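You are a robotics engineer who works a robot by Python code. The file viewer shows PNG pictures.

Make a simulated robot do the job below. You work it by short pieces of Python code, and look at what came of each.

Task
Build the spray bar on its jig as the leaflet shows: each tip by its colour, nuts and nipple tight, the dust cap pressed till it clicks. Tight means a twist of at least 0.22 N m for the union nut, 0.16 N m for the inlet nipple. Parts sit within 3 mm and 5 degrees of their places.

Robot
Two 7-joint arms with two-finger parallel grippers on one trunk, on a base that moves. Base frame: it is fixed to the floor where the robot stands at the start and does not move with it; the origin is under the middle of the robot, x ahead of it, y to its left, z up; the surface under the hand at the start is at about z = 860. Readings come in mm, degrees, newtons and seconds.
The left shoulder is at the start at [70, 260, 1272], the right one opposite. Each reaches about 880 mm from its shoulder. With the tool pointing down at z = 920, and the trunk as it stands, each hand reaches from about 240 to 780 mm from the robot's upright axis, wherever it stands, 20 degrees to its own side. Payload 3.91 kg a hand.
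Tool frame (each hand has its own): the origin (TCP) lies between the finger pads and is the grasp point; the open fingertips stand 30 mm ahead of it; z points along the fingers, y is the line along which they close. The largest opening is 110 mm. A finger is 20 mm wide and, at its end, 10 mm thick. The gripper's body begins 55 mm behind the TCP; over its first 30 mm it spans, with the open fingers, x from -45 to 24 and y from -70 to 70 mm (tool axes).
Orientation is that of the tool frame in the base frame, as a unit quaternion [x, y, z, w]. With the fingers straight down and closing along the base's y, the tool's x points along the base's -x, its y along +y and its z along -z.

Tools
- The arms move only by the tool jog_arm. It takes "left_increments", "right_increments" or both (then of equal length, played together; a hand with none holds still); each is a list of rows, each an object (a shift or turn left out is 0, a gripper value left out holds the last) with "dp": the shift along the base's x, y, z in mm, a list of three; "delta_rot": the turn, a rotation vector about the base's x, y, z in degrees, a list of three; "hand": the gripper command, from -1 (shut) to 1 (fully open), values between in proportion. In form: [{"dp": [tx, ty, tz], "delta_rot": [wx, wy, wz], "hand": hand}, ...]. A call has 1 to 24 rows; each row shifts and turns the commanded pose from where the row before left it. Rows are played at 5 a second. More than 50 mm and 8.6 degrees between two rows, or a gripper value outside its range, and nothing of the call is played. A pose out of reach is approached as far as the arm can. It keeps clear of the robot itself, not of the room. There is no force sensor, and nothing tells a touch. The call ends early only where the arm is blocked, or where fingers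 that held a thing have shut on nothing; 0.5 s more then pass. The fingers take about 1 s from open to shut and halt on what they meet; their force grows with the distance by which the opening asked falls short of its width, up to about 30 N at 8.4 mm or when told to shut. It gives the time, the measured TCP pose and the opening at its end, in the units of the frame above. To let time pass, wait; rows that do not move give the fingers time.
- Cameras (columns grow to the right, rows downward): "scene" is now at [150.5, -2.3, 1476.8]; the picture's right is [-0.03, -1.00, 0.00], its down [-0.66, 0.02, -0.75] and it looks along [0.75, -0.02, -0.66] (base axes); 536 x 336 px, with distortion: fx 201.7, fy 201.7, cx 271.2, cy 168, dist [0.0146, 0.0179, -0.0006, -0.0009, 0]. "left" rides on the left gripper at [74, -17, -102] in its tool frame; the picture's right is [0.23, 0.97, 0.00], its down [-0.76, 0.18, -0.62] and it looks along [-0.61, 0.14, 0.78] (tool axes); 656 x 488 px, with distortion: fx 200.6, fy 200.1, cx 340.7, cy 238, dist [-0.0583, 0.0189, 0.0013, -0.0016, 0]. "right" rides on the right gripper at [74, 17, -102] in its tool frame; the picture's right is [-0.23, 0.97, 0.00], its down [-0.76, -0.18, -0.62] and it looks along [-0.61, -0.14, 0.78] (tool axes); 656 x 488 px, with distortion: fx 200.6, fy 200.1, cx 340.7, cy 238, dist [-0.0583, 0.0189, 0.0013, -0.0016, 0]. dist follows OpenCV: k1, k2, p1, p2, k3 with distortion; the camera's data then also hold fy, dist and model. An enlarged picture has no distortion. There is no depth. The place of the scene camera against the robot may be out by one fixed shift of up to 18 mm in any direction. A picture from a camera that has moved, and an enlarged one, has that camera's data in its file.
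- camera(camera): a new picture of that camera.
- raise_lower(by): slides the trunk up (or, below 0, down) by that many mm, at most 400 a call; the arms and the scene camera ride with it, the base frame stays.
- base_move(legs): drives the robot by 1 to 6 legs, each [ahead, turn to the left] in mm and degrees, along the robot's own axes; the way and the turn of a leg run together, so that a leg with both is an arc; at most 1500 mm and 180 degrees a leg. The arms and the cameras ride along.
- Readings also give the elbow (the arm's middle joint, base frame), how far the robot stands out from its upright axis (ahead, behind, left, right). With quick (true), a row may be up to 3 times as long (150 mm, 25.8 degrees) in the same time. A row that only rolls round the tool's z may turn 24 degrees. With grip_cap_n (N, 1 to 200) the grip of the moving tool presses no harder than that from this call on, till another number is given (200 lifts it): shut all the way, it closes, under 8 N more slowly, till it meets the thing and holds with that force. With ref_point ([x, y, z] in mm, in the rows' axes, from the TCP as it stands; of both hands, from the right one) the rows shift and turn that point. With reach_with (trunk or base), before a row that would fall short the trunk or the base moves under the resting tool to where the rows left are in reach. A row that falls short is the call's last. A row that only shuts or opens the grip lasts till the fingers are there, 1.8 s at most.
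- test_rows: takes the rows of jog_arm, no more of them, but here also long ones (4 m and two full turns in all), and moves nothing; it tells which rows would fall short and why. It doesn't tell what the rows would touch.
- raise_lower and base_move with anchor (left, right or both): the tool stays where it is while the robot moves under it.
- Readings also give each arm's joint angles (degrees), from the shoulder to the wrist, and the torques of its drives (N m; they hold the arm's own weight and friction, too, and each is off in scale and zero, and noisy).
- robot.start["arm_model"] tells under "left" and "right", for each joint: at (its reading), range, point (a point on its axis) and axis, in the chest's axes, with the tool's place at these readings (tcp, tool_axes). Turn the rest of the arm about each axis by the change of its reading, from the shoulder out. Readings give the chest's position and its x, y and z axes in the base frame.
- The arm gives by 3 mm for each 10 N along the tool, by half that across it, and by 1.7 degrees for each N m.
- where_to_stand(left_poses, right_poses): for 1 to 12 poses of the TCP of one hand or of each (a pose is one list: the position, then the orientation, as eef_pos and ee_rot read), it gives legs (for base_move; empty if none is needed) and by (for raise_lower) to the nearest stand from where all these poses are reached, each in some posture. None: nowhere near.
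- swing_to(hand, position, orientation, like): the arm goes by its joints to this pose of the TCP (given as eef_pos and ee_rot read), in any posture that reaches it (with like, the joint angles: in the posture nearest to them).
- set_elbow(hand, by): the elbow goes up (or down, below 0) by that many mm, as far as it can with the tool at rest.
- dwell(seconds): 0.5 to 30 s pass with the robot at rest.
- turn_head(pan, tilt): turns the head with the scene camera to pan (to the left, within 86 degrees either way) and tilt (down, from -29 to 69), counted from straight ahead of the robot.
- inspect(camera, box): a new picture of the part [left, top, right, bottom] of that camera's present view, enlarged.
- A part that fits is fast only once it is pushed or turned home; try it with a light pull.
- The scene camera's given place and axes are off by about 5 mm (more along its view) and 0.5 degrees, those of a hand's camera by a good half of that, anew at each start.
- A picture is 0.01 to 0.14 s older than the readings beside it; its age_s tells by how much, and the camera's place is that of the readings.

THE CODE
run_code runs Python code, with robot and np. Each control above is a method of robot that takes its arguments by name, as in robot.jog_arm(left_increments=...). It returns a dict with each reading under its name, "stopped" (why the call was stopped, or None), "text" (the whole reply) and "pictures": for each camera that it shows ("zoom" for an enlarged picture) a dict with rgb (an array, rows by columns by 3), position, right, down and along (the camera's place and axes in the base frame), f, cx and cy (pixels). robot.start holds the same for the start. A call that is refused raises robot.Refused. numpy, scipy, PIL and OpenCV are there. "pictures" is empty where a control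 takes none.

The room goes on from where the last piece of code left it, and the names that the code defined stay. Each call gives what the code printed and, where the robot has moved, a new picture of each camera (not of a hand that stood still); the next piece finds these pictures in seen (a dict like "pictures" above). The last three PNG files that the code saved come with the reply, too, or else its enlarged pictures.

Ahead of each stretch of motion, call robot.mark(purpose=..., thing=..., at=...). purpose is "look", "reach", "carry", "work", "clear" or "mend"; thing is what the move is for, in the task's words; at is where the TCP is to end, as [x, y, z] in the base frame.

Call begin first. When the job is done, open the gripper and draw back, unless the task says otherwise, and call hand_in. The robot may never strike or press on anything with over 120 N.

Request:
begin()

```text
The code runs in /workdir/runs/start0.
t: 0.0
left_eef_pos: [511.7, 373.0, 1202.8]
left_ee_rot: [-0.001, 1.0, 0.0, 0.001]
left_opening: 110.2
left_joint angles: [133.5, 41.8, -123.9, 98.0, -83.6, 30.3, 138.4]
left_joint torques: [24.36, -3.72, 7.06, -3.55, 0.02, -0.07, -0.03]
left_elbow: [298.8, 496.0, 1467.1]
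right_eef_pos: [526.4, -14.0, 1215.6]
right_ee_rot: [0.0, 1.0, 0.0, 0.0]
right_opening: 110.0
right_joint angles: [139.3, -7.1, -134.4, 86.6, -39.9, 51.4, -172.4]
right_joint torques: [18.21, 6.8, 2.81, -5.4, -0.02, -0.04, 0.07]
right_elbow: [327.8, -191.7, 1540.0]
trunk travel left (down, up): [-782.0, 158.0]
robot x, y, heading: [2.5, -0.4, 0.2]
stands out: [574.0, 284.0, 576.0, 323.0]
chest position: [0.6, 0.9, 1272.0]
chest axes: [[1.0, 0.0, -0.0002], [0.0, 1.0, -0.0002], [0.0002, 0.0002, 1.0]]
head pan, tilt: [-1.4, 41.4]
at 0 s; pictures: scene, right, left
```

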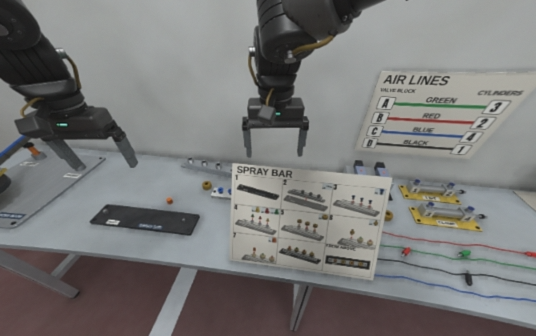

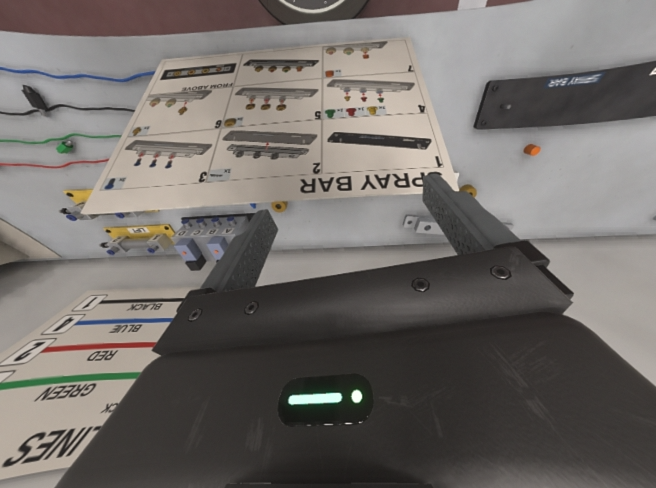

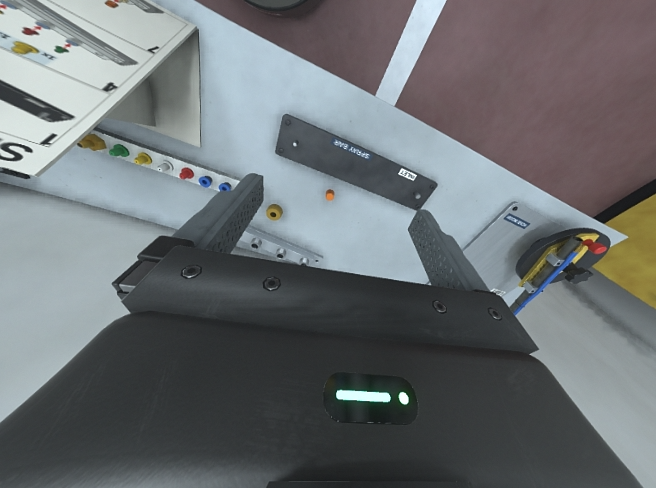

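```python
r=robot.inspect(camera="scene", box=[222,155,402,285])
r=robot.inspect(camera="right", box=[70,20,470,230])
print(r['text'])
print(robot.start.keys())
print(robot.start['arm_model'])
```

```text
1.57 times; it has an f, cx and cy of its own
dict_keys(['stopped', 'text', 't', 'left_eef_pos', 'left_ee_rot', 'left_opening', 'left_joint angles', 'left_joint torques', 'left_elbow', 'right_eef_pos', 'right_ee_rot', 'right_opening', 'right_joint angles', 'right_joint torques', 'right_elbow', 'trunk travel left (down, up)', 'robot x, y, heading', 'stands out', 'chest position', 'chest axes', 'head pan, tilt', 'pictures', 'arm_model'])
{'left': {'at': [133.48, 41.75, -123.92, 97.96, -83.65, 30.33, 138.37], 'range': [[-66.0, 170.0], [-23.0, 147.0], [-147.0, 147.0], [2.0, 144.0], [-84.0, 84.0], [-115.0, 115.0], [-172.0, 172.0]], 'point': [[69.8, 187.6, 0.1], [69.8, 259.9, 0.1], [131.2, 335.5, 58.4], [298.9, 492.7, 193.7], [481.9, 346.7, 187.2], [511.2, 372.8, 120.3], [511.2, 372.8, 65.3]], 'axis': [[0.0, -1.0, -0.0002], [-0.6882, -0.0001, 0.7255], [-0.5413, -0.6658, -0.5135], [0.3015, 0.4164, -0.8577], [-0.6448, -0.5736, -0.5052], [-0.6647, 0.7471, 0.0001], [-0.0001, -0.0002, 1.0]], 'slides': [False, False, False, False, False, False, False], 'tcp': [511.2, 372.8, -69.7], 'tool_axes': [[-1.0, -0.0005, -0.0001], [-0.0005, 1.0, 0.0002], [0.0001, 0.0002, -1.0]]}, 'right': {'at': [139.33, -7.14, -134.35, 86.64, -39.94, 51.43, -172.39], 'range': [[-66.0, 170.0], [-23.0, 147.0], [-147.0, 147.0], [2.0, 144.0], [-84.0, 84.0], [-115.0, 115.0], [-172.0, 172.0]], 'point': [[69.8, -188.0, 0.1], [69.8, -260.4, 0.0], [143.2, -246.3, 85.5], [329.1, -191.4, 268.6], [466.5, -22.8, 182.0], [526.6, -14.7, 133.7], [526.6, -14.7, 78.7]], 'axis': [[0.0, -1.0, -0.0002], [0.7586, 0.0001, -0.6516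], [0.6466, 0.1241, 0.7527], [-0.599, 0.6935, 0.4002], [0.6178, 0.0823, 0.782], [-0.1323, 0.9912, 0.0002], [0.0002, 0.0002, -1.0]], 'slides': [False, False, False, False, False, False, False], 'tcp': [526.6, -14.7, -56.3], 'tool_axes': [[-1.0, 0.0001, -0.0002], [0.0001, 1.0, 0.0002], [0.0002, 0.0002, -1.0]]}}
at 0 s; pictures: 002_zoom.png, 003_zoom.png
```

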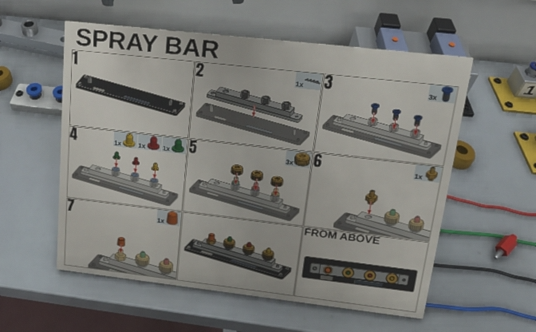

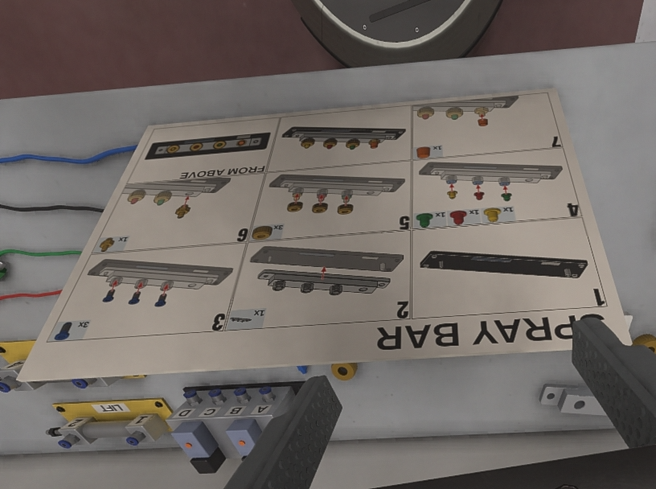

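```python
from PIL import Image
import cv2
def Z(cam,box,name=None,rot=False,scale=1):
    r=robot.inspect(camera=cam, box=box)
    p=r['pictures']['zoom']
    if name:
        im=p['rgb']
        if rot: im=im[::-1,::-1]
        im=np.ascontiguousarray(im)
        if scale!=1: im=cv2.resize(im,None,fx=scale,fy=scale,interpolation=cv2.INTER_CUBIC)
        Image.fromarray(im).save(name)
    return p
ims=[]
for box in ([228,168,288,206],[278,174,338,212],[331,180,391,218],[226,200,286,238],[275,205,335,243],[325,212,385,250]):
    ims.append(Z('scene',box)['rgb'])
print([i.shape for i in ims])
Image.fromarray(np.vstack([np.hstack(ims[:3]),np.hstack(ims[3:])])).save('a.png')
ims=[]
for box in ([224,228,284,266],[272,234,332,272],[320,240,380,278]):
    ims.append(Z('scene',box)['rgb'])
Image.fromarray(np.hstack(ims)).save('b.png')
```

```text
[(332, 536, 3), (332, 536, 3), (332, 536, 3), (332, 536, 3), (332, 536, 3), (332, 536, 3)]
at 0 s; pictures: a.png, b.png
```

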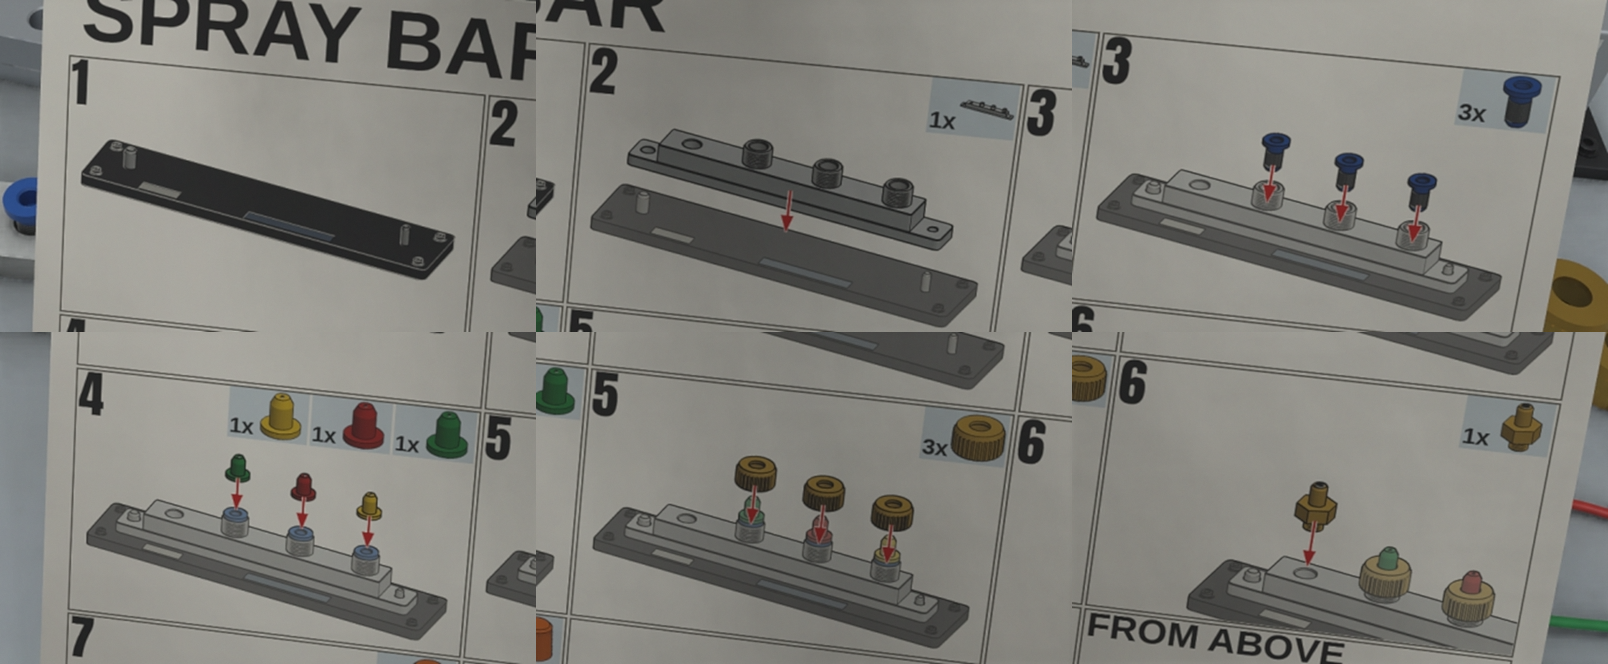

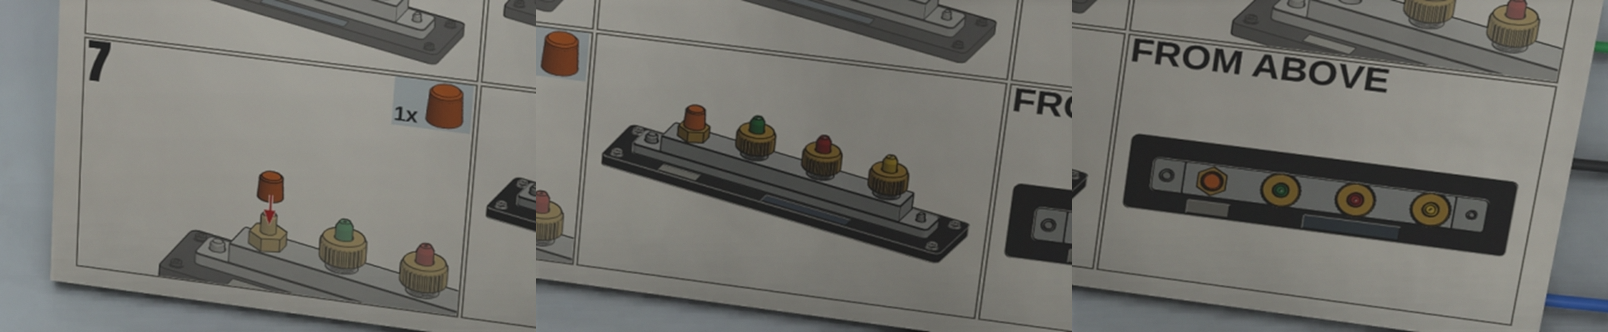

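```python
p1=Z('scene',[80,140,260,250],'a.png',scale=2)
p2=Z('left',[60,100,340,290],'b.png',scale=2)
p3=Z('left',[260,90,460,240],'c.png',scale=2)
for k,v in robot.start['pictures'].items(): print(k,{a:b for a,b in v.items() if a!='rgb'})
print({a:b for a,b in p2.items() if a!='rgb'})
```

```text
scene {'position': array([ 150.5,   -2.3, 1476.8]), 'right': array([-2.520e-02, -9.997e-01,  2.000e-04]), 'down': array([-0.6611,  0.0165, -0.7501]), 'along': array([ 0.7498, -0.019 , -0.6613]), 'f': 201.7, 'cx': 271.2, 'cy': 168.0, 'fy': 201.7, 'dist': array([ 0.0146,  0.0179, -0.0006, -0.0009,  0.    ]), 'model': 'radial', 'age_s': 0.032}
right {'position': array([ 454.4,    4.1, 1318.3]), 'right': array([0.228 , 0.9736, 0.    ]), 'down': array([ 0.7615, -0.1783,  0.6231]), 'along': array([ 0.6068, -0.1421, -0.7821]), 'f': 200.6, 'cx': 340.7, 'cy': 238.0, 'fy': 200.1, 'dist': array([-0.0583,  0.0189,  0.0013, -0.0016,  0.    ]), 'model': 'radial', 'age_s': 0.026}
left {'position': array([ 437.5,  355.6, 1303.8]), 'right': array([-2.281e-01,  9.736e-01, -1.000e-04]), 'down': array([0.7608, 0.1783, 0.6241]), 'along': array([ 0.6076,  0.1422, -0.7813]), 'f': 200.6, 'cx': 340.7, 'cy': 238.0, 'fy': 200.1, 'dist': array([-0.0583,  0.0189,  0.0013, -0.0016,  0.    ]), 'model': 'radial', 'age_s': 0.047}
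{'position': array([ 437.5,  355.6, 1303.8]), 'right': array([-2.281e-01,  9.736e-01, -1.000e-04]), 'down': array([0.7608, 0.1783, 0.6241]), 'along': array([ 0.6076,  0.1422, -0.7813]), 'f': 454.7, 'cx': 657.1, 'cy': 347.6, 'age_s': 0.047}
at 0 s; pictures: a.png, b.png, c.png
```

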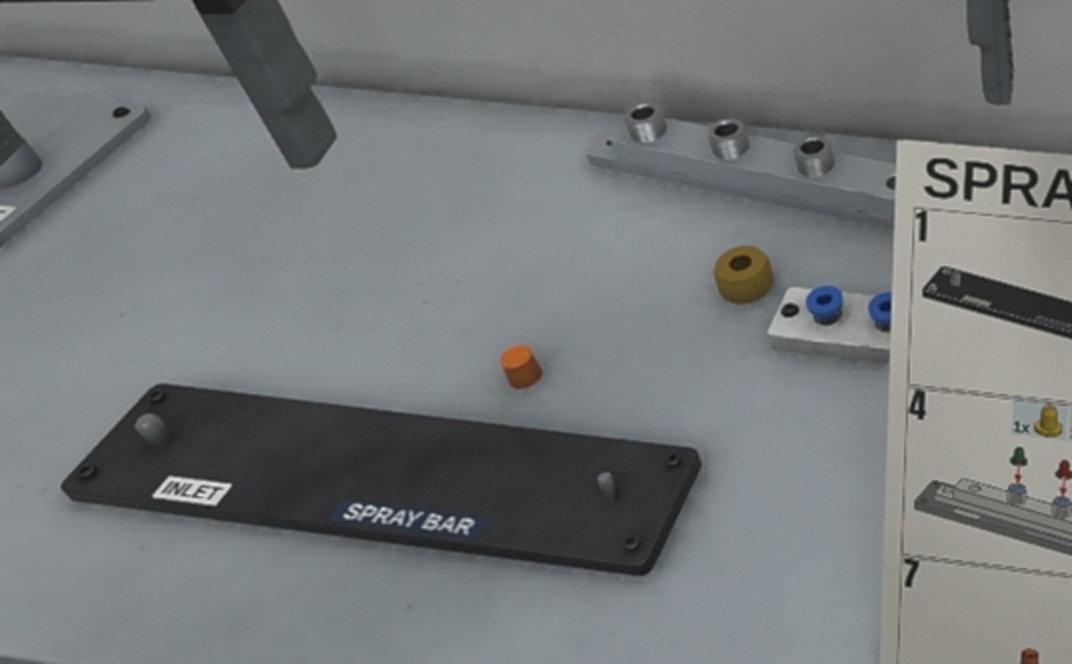

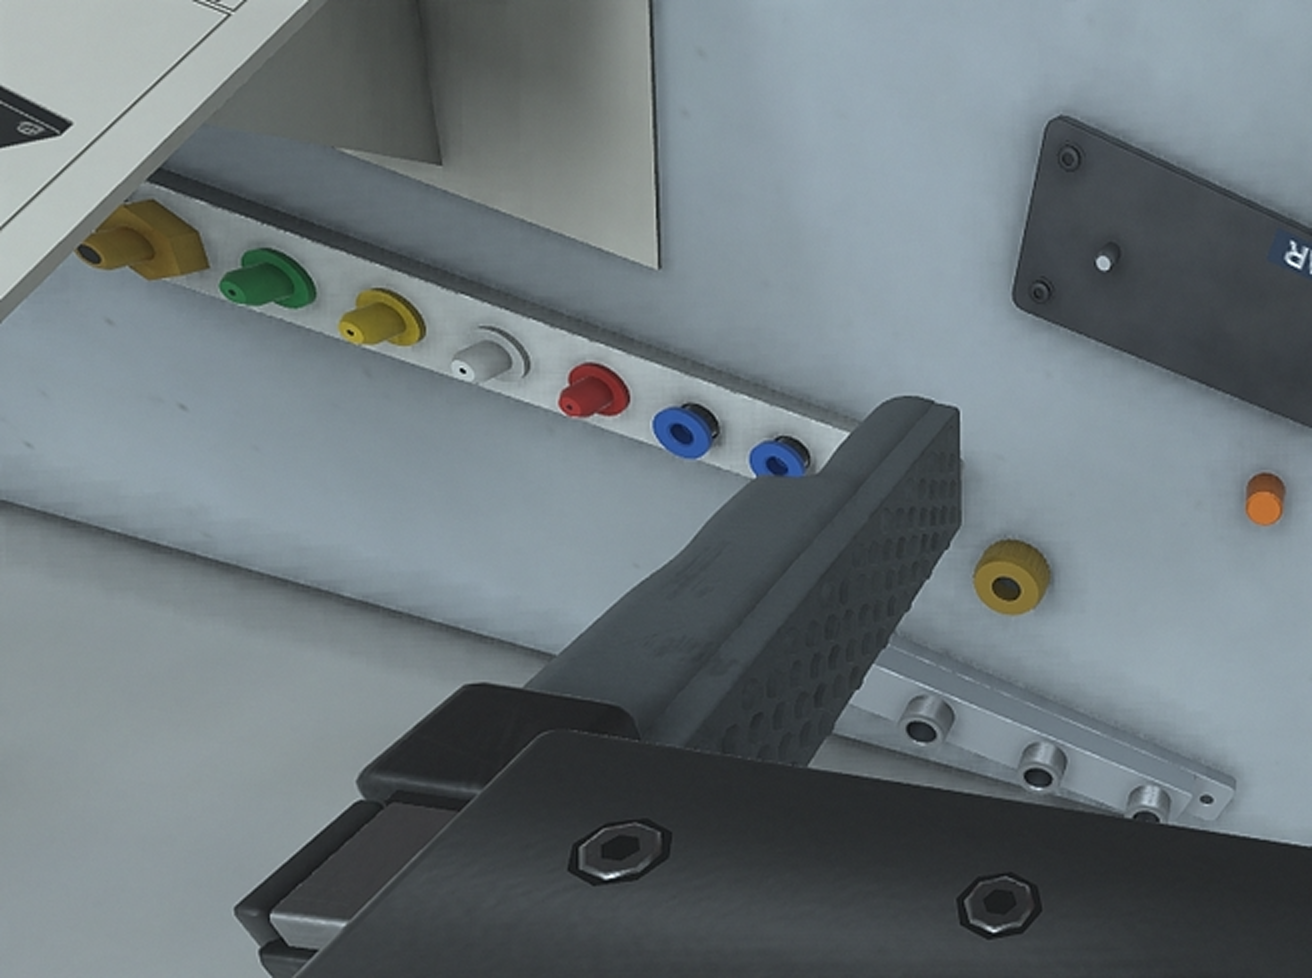

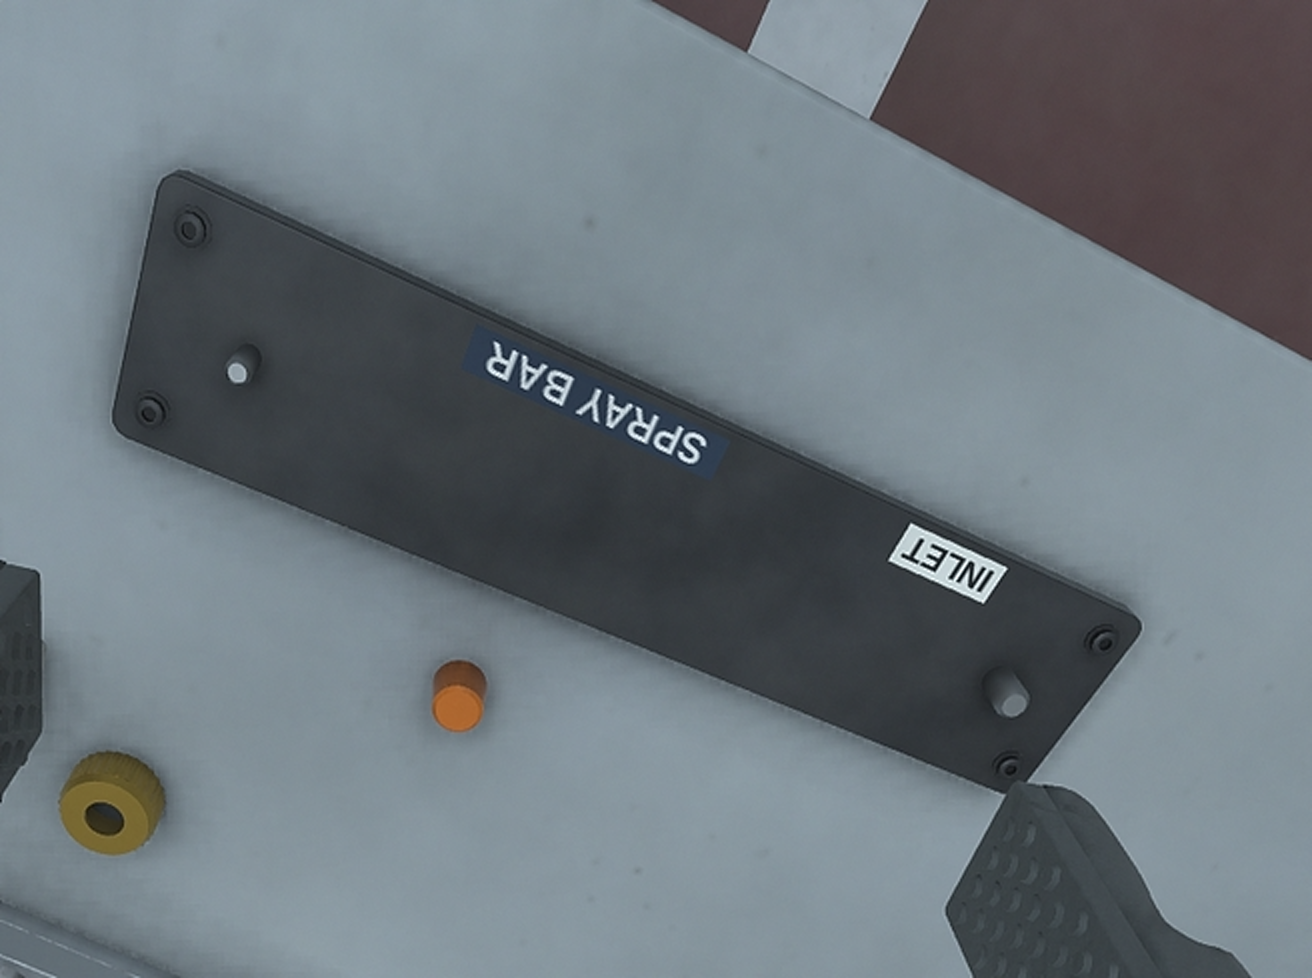

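```python
p4=Z('right',[150,150,350,290],'a.png',scale=2)
p5=Z('right',[380,60,656,270],'b.png',scale=2)
p6=Z('scene',[330,140,480,240],'c.png',scale=2)
```

```text
at 0 s; pictures: a.png, b.png, c.png
```

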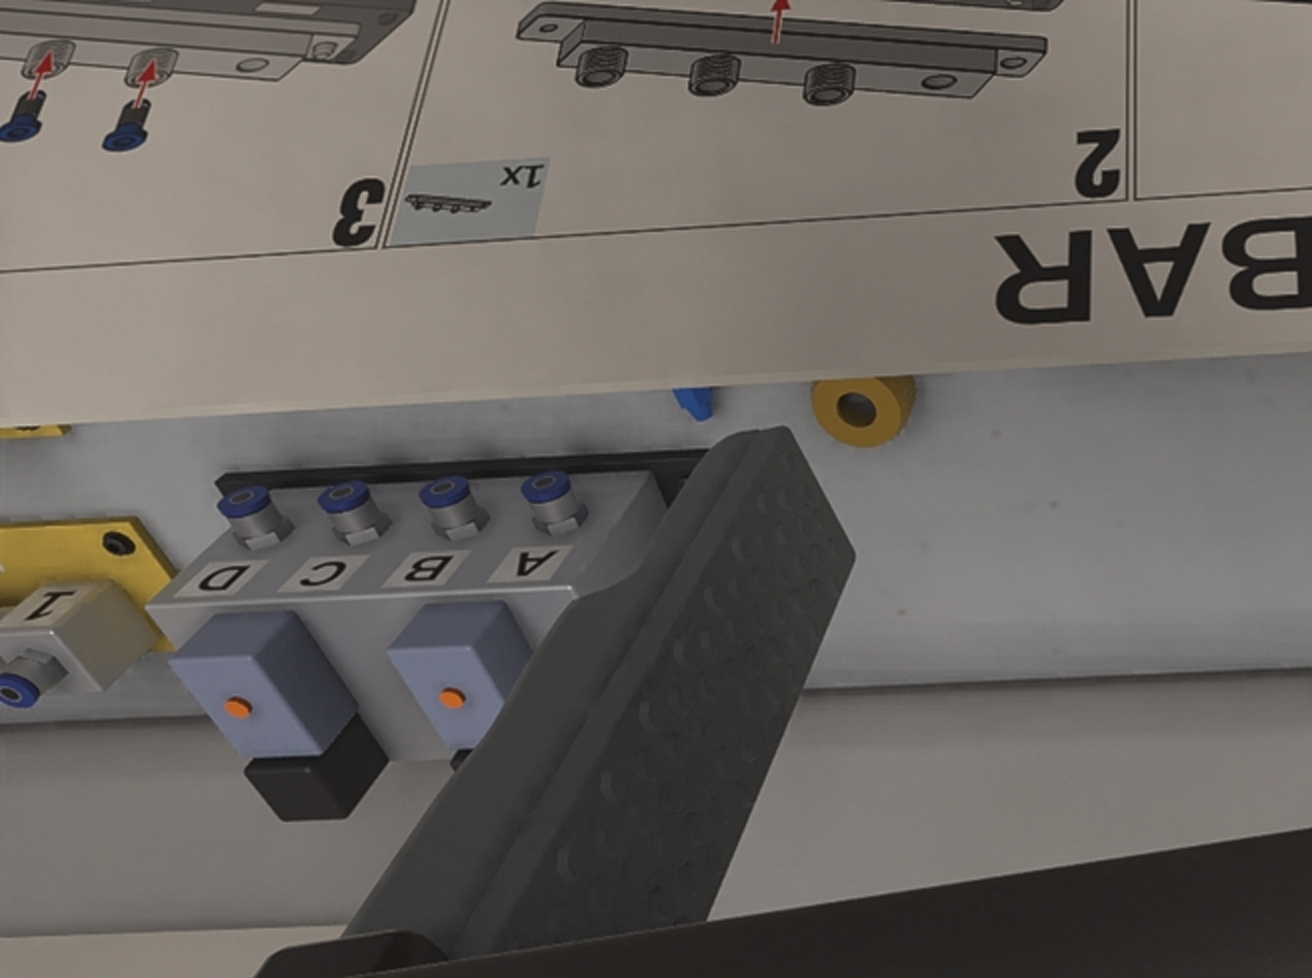

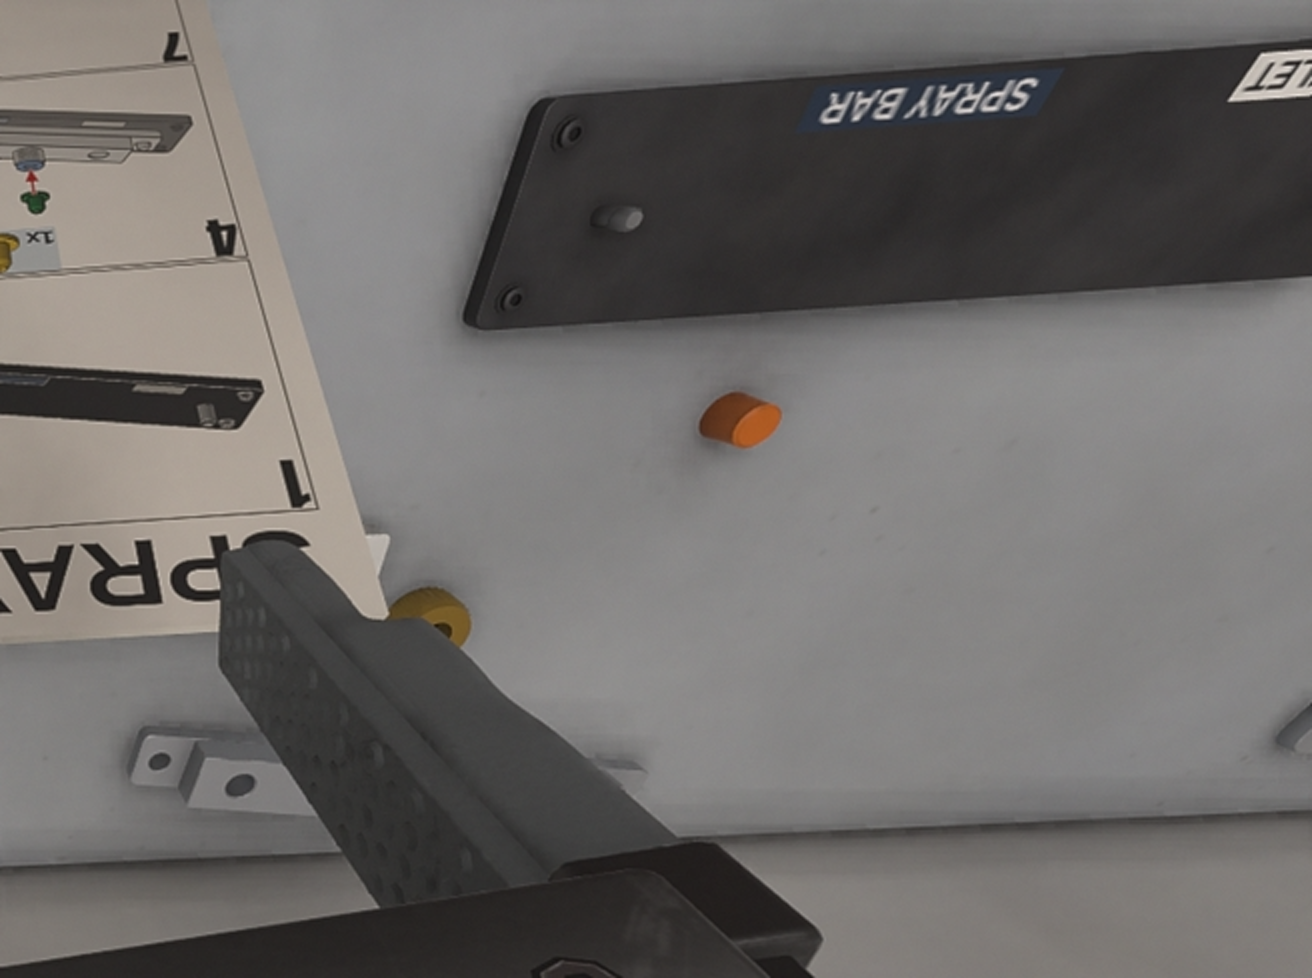

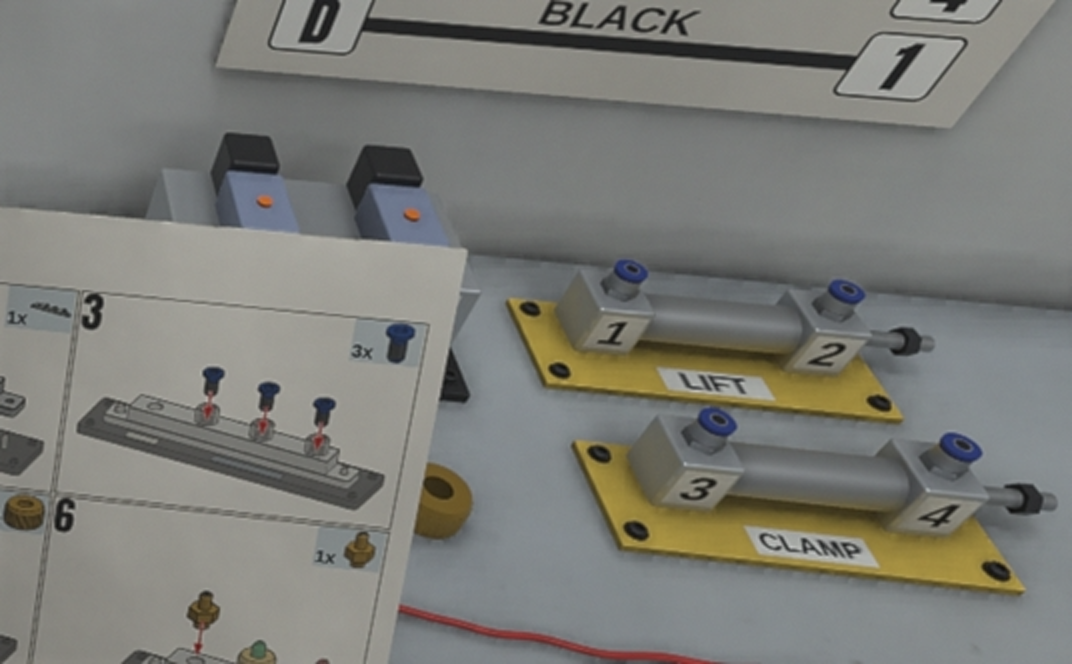

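```python
from scipy.spatial.transform import Rotation as Rot
np.set_printoptions(precision=2,suppress=True,linewidth=150)
def ray(p,u,v,s=1):
    if s!=1:
        u=(u+0.5)/s-0.5; v=(v+0.5)/s-0.5
    if 'dist' in p and p['dist'] is not None:
        K=np.array([[p['f'],0,p['cx']],[0,p.get('fy',p['f']),p['cy']],[0,0,1.]])
        xy=cv2.undistortPointsIter(np.array([[[u,v]]],float),K,np.array(p['dist'],float),None,None,(3,100,1e-9))[0,0]
    else:
        xy=np.array([(u-p['cx'])/p['f'],(v-p['cy'])/p.get('fy',p['f'])])
    d=xy[0]*p['right']+xy[1]*p['down']+p['along']
    return np.array(p['position'],float),d/np.linalg.norm(d)
def onz(p,u,v,z,s=1):
    o,d=ray(p,u,v,s); return o+d*(z-o[2])/d[2]
def tri(*rs):
    A=np.zeros((3,3));b=np.zeros(3)
    for o,d in rs:
        M=np.eye(3)-np.outer(d,d);A+=M;b+=M@o
    x=np.linalg.solve(A,b)
    return x,[round(float(np.linalg.norm(np.cross(x-o,d))),2) for o,d in rs]
def proj(p,X,s=1):
    X=np.atleast_2d(np.array(X,float))-p['position']
    c=np.stack([X@p['right'],X@p['down'],X@p['along']],1)
    if 'dist' in p and p['dist'] is not None:
        K=np.array([[p['f'],0,p['cx']],[0,p.get('fy',p['f']),p['cy']],[0,0,1.]])
        uv=cv2.projectPoints(c,np.zeros(3),np.zeros(3),K,np.array(p['dist'],float))[0][:,0]
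    else:
        uv=np.stack([c[:,0]/c[:,2]*p['f']+p['cx'],c[:,1]/c[:,2]*p['f']+p['cy']],1)
    return (uv+0.5)*s-0.5
S0=robot.start['pictures']
print('cap top',tri(ray(p1,517,357,2),ray(p3,458,708,2),ray(p5,757,424,2)), tri(ray(p3,458,708,2),ray(p5,757,424,2)))
print('pin small top',tri(ray(p3,237,372,2),ray(p5,633,217,2)),tri(ray(p1,603,476,2),ray(p3,237,372,2),ray(p5,633,217,2)))
print('screw',tri(ray(p3,189,229,2),ray(p5,572,133,2)),tri(ray(p3,148,412,2),ray(p5,514,299,2)))
print('big pin',tri(ray(p1,147,422,2),ray(p3,1014,703,2)))
print('nut1 top',tri(ray(p1,740,263,2),ray(p3,104,818,2)))
print('leaflet top left',tri(ray(p1,897,141,2),ray(p5,388,620,2)))
print('leaflet top right',tri(ray(p6,466,250,2),ray(S0['right'],82,214)))
print('leaflet bot left',tri(ray(S0['scene'],229,261),ray(S0['right'],412,37)))
print('leaflet bot right',tri(ray(S0['scene'],373,282),ray(S0['right'],163,59)))
print('nut2',onz(p4,856,408,878,2),'nut3',onz(p6,436,488,878,2),'blue',onz(p4,700,415,890,2))
for n,(u,v) in dict(nip=(88,253),green=(230,292),yel=(350,332),white=(462,370),red=(570,405),b1=(681,433),b2=(777,464)).items(): print(n,onz(p2,u,v,895,2))
print('b scene',onz(p1,825,300,895,2),onz(p1,886,306,895,2))
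print('bar holes',onz(p2,1207,799,866,2),onz(p1,609,143,866,2),onz(p5,159,762,866,2),onz(p5,240,784,880,2))
print('bosses',[tri(ray(p2,*a,2),ray(p1,*b,2)) for a,b in (((921,731),(812,147)),((1037,776),(726,129)),((1145,820),(643,112)))])
print('stand',onz(p2,660,268,860,2),onz(p2,441,163,860,2))
print('wall edge',onz(p2,0,500,860,2),onz(p2,550,655,860,2),onz(p5,1300,812,860,2),onz(p5,0,868,860,2))
print('front edge',onz(p3,650,0,860,2),onz(p3,1311,360,860,2))
```

```text
cap top (array([651.98, 376.18, 886.11]), [7.45, 3.64, 4.48]) (array([649.87, 379.27, 888.66]), [1.03, 1.03])
pin small top (array([549.63, 292.47, 901.07]), [0.68, 0.68]) (array([551.51, 288.84, 899.73]), [7.41, 3.92, 4.11])
screw (array([518.58, 272.86, 884.62]), [0.94, 0.94]) (array([572.87, 263.39, 884.78]), [1.07, 1.07])
big pin (array([605.68, 574.87, 884.88]), [5.15, 5.15])
nut1 top (array([736.36, 250.41, 878.08]), [2.25, 2.25])
leaflet top left (array([ 559.12,   92.87, 1139.38]), [5.03, 5.03])
leaflet top right (array([ 499.06, -306.1 , 1131.04]), [0.39, 0.39])
leaflet bot left (array([419.47, 121.2 , 882.28]), [7.3, 7.3])
leaflet bot right (array([ 352.69, -280.32,  879.28]), [3.16, 3.16])
nut2 [ 660.9  -204.83  878.  ] nut3 [ 573.87 -426.49  878.  ] blue [ 644.41 -258.94  890.  ]
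nip [ 642.82 -118.35  895.  ]
green [646.85 -68.65 895.  ]
yel [653.76 -25.88 895.  ]
white [660.88  16.04 895.  ]
red [667.26  58.78 895.  ]
b1 [669.97 105.71 895.  ]
b2 [676.03 147.39 895.  ]
b scene [688.04 181.35 895.  ] [681.87 141.48 895.  ]
bar holes [881.86 384.66 866.  ] [884.03 384.91 866.  ] [794.97 117.9  866.  ] [812.06 161.94 880.  ]
bosses [(array([826.44, 211.71, 905.5 ]), [1.29, 1.29]), (array([848.59, 278.53, 905.03]), [1.63, 1.63]), (array([874.12, 346.64, 902.46]), [1.2, 1.2])]
stand [608.46  90.26 860.  ] [584.98   8.22 860.  ]
wall edge [ 812.55 -276.4   860.  ] [857.28 -19.81 860.  ] [1008.63  840.95  860.  ] [863.92  11.96 860.  ]
front edge [435.96 390.83 860.  ] [476.14 629.12 860.  ]
at 0 s; pictures: none, as the robot has not moved
```

```python
p7=Z('right',[0,260,220,420],'a.png',scale=2)
p8=Z('scene',[340,50,536,175],'b.png',scale=2)
p9=Z('scene',[0,0,536,336],'c.png',scale=2)
for z in (200,300,400): print(z,onz(S0['right'],320,23,z),onz(S0['left'],265,15,z))
print('leg',onz(S0['scene'],295,328,0),onz(S0['scene'],75,293,0))
```

```text
200 [246.1  -29.15 200.  ] [296.1   27.46 200.  ]
300 [264.73 -26.18 300.  ] [308.91  57.19 300.  ]
400 [283.36 -23.2  400.  ] [321.72  86.92 400.  ]
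leg [ 422.62 -147.72    0.  ] [ 658.59 1225.46    0.  ]
at 0 s; pictures: a.png, b.png, c.png
```

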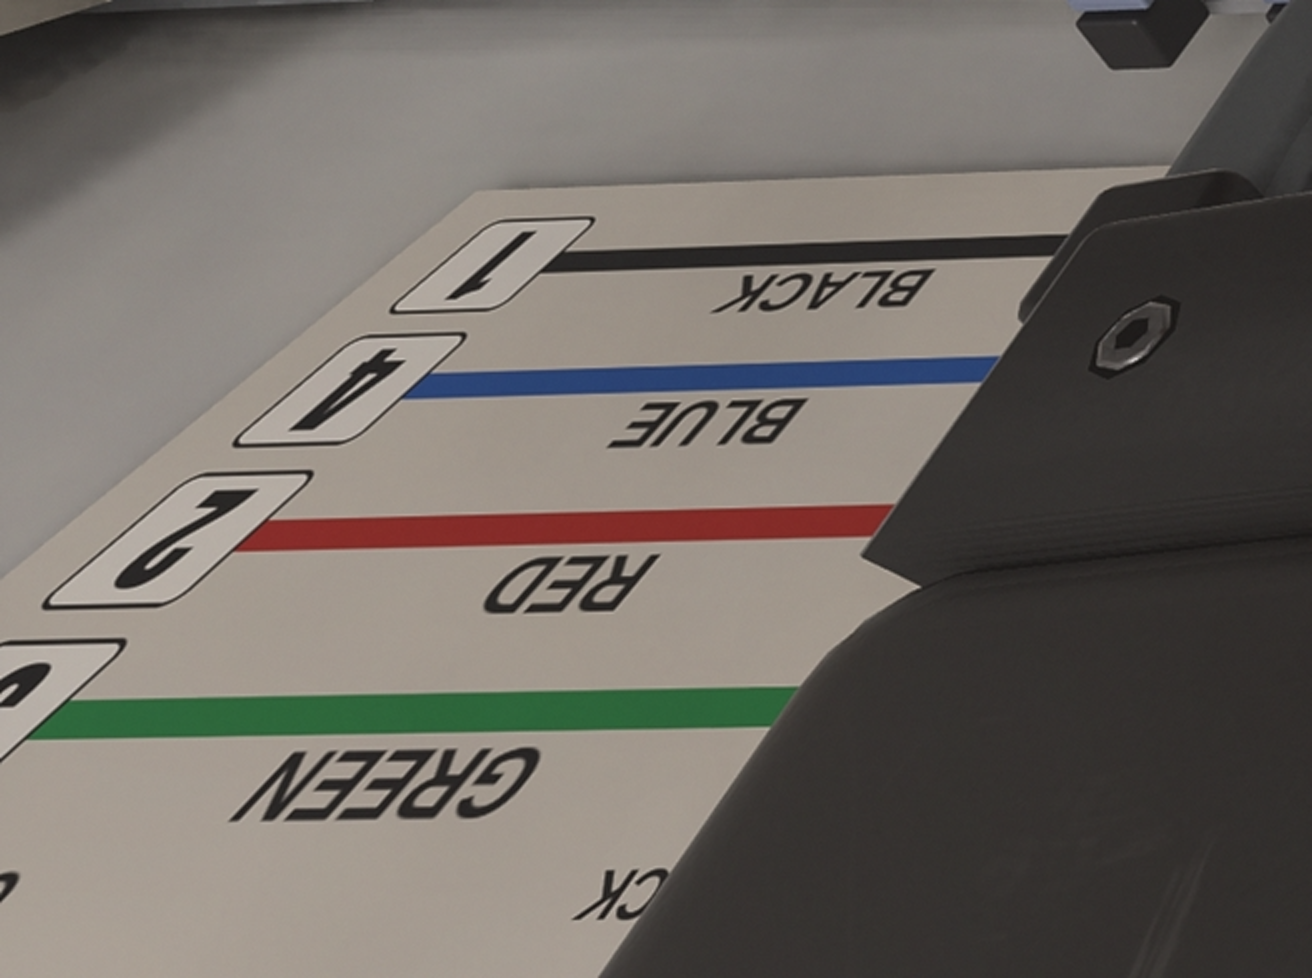

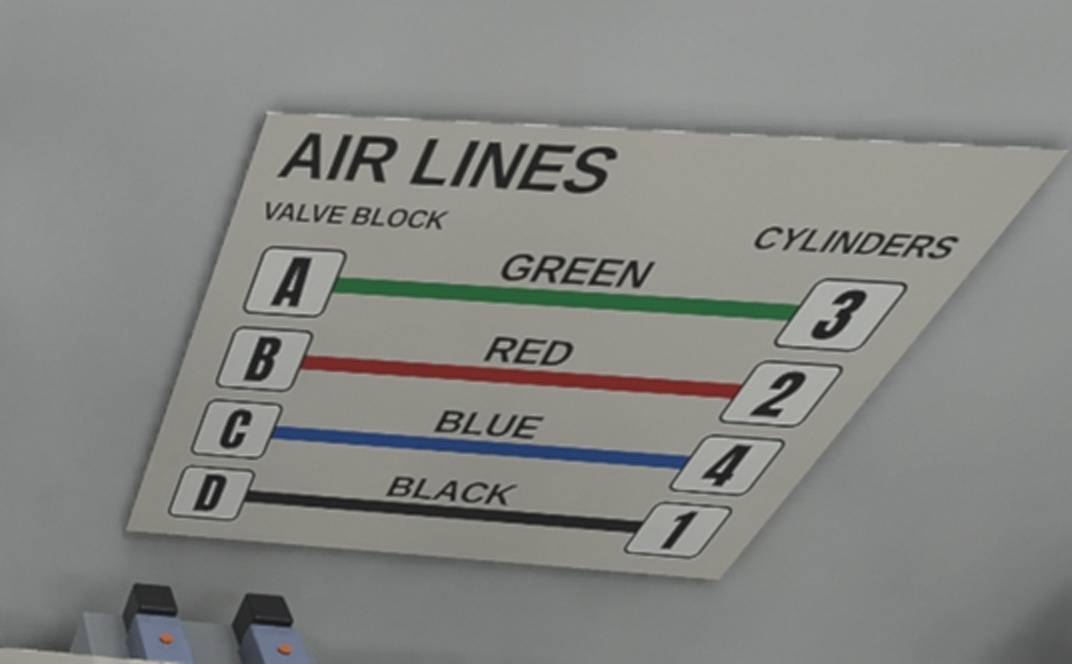

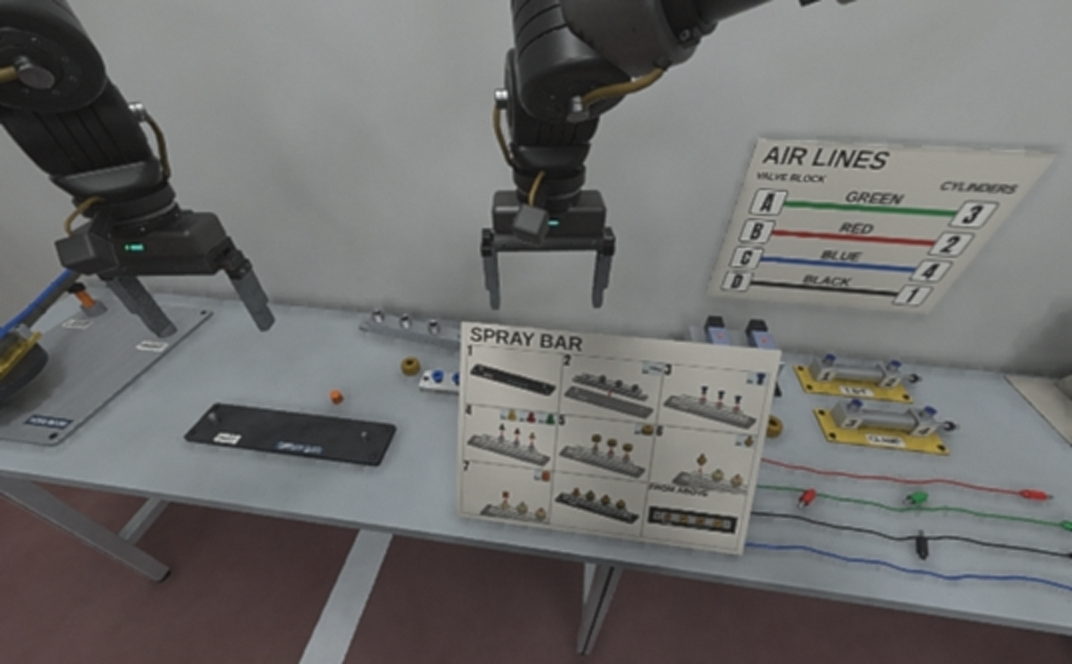

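```python
print('poster corner',tri(ray(p7,477,191,2),ray(p8,720,579,2)))
print('green end',tri(ray(p7,45,720,2),ray(p8,795,312,2)))
TH=np.radians(-9.5)
N=np.array([np.cos(TH),np.sin(TH),0]);U=np.array([-np.sin(TH),np.cos(TH),0]);EZ=np.array([0,0,1.])
def ab(P): P=np.array(P,float); return np.array([P@N,P@U,P[2]])
def xyz(a,b,z): return a*N+b*U+z*EZ
R0=Rot.from_quat([0,1,0,0])
def Rd(yaw): return Rot.from_euler('z',yaw,degrees=True)*R0
AM=robot.start['arm_model']
def fk(side,q,chest=(0.6,0.9,1272.),head=0.):
    m=AM[side];R=Rot.from_euler('z',head,degrees=True).as_matrix();t=np.array(chest,float);pts=[];axs=[]
    for i in range(7):
        p=np.array(m['point'][i]);a=np.array(m['axis'][i]);a=a/np.linalg.norm(a)
        pts.append(R@p+t);axs.append(R@a)
        Ri=Rot.from_rotvec(a*np.radians(q[i]-m['at'][i])).as_matrix()
        t=t+R@(p-Ri@p);R=R@Ri
    return R@np.array(m['tcp'])+t, R@np.array(m['tool_axes']).T, np.array(pts), np.array(axs)
for s in ('left','right'):
    t,R,P,A=fk(s,[0]*7); print(s,t);print(P);print(A)
def pose(p,yaw): return list(map(float,p))+list(map(float,Rd(yaw).as_quat()))
for name,kw in dict(
  bar=dict(left_poses=[pose([835,250,905],-18)]),
  bar2=dict(left_poses=[pose([835,250,905],-18),pose([575,430,920],171)]),
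  bar3=dict(left_poses=[pose([835,250,905],162),pose([575,430,920],-9)]),
  allL=dict(left_poses=[pose([835,250,905],-18),pose([575,530,920],171),pose([640,-118,920],-10),pose([660,-205,900],-10)]),
  allL3=dict(left_poses=[pose([835,250,905],-18),pose([575,530,920],171),pose([574,-426,900],-10),pose([660,-205,900],-10)]),
  R=dict(right_poses=[pose([565,400,950],0),pose([574,-426,900],-10),pose([660,-205,900],-10)]),
  ).items():
    print(name,robot.where_to_stand(**kw)['text'])
```

```text
poster corner (array([ 710.13, -726.56, 1011.79]), [0.77, 0.77])
green end (array([ 721.88, -656.49, 1202.31]), [1.65, 1.65])
left [ 70.48 261.09 394.  ]
[[  70.4   188.5  1272.1 ]
 [  70.39  260.8  1272.12]
 [  70.44  260.86 1158.62]
 [ 101.44  260.96  893.7 ]
 [  70.5   261.06  661.56]
 [  70.45  261.06  584.  ]
 [  70.47  261.08  529.  ]]
[[ 0. -1. -0.]
 [ 1.  0.  0.]
 [-0. -0.  1.]
 [ 0. -1. -0.]
 [ 1.  0.  0.]
 [ 0. -1. -0.]
 [-0. -0.  1.]]
right [  70.45 -259.44  394.19]
[[  70.4  -187.1  1272.1 ]
 [  70.34 -259.5  1272.15]
 [  70.39 -259.48 1158.59]
 [ 101.47 -259.44  893.76]
 [  70.45 -259.37  661.72]
 [  70.44 -259.43  584.19]
 [  70.46 -259.42  529.19]]
[[ 0. -1. -0.]
 [-1. -0. -0.]
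 [ 0.  0. -1.]
 [-0. -1. -0.]
 [-1.  0. -0.]
 [-0. -1. -0.]
 [ 0.  0. -1.]]
bar legs: [[0.0, 26.6], [167.7, 0.0], [0.0, -41.6]]
by: -100.0
bar2 legs: [[0.0, 26.6], [167.7, 0.0], [0.0, -41.6]]
by: -100.0
bar3 legs: [[0.0, 26.6], [167.7, 0.0], [0.0, -41.6]]
by: -100.0
allL legs: [[75.0, 0.0], [0.0, -30.0]]
by: -200.0
allL3 legs: [[75.0, 0.0], [0.0, -60.0]]
by: -100.0
R legs: [[0.0, 33.7], [270.4, 0.0], [0.0, -18.7]]
by: 0.0
at 0 s; pictures: scene
```

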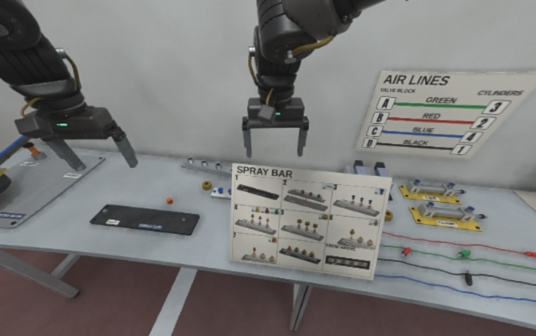

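```python
p10=Z('left',[500,170,656,330],'a.png',scale=2)
p11=Z('scene',[172,145,242,205],'b.png',scale=2)
p12=Z('scene',[226,50,326,165],'c.png',scale=2)
```

```text
at 0 s; pictures: a.png, b.png, c.png
```

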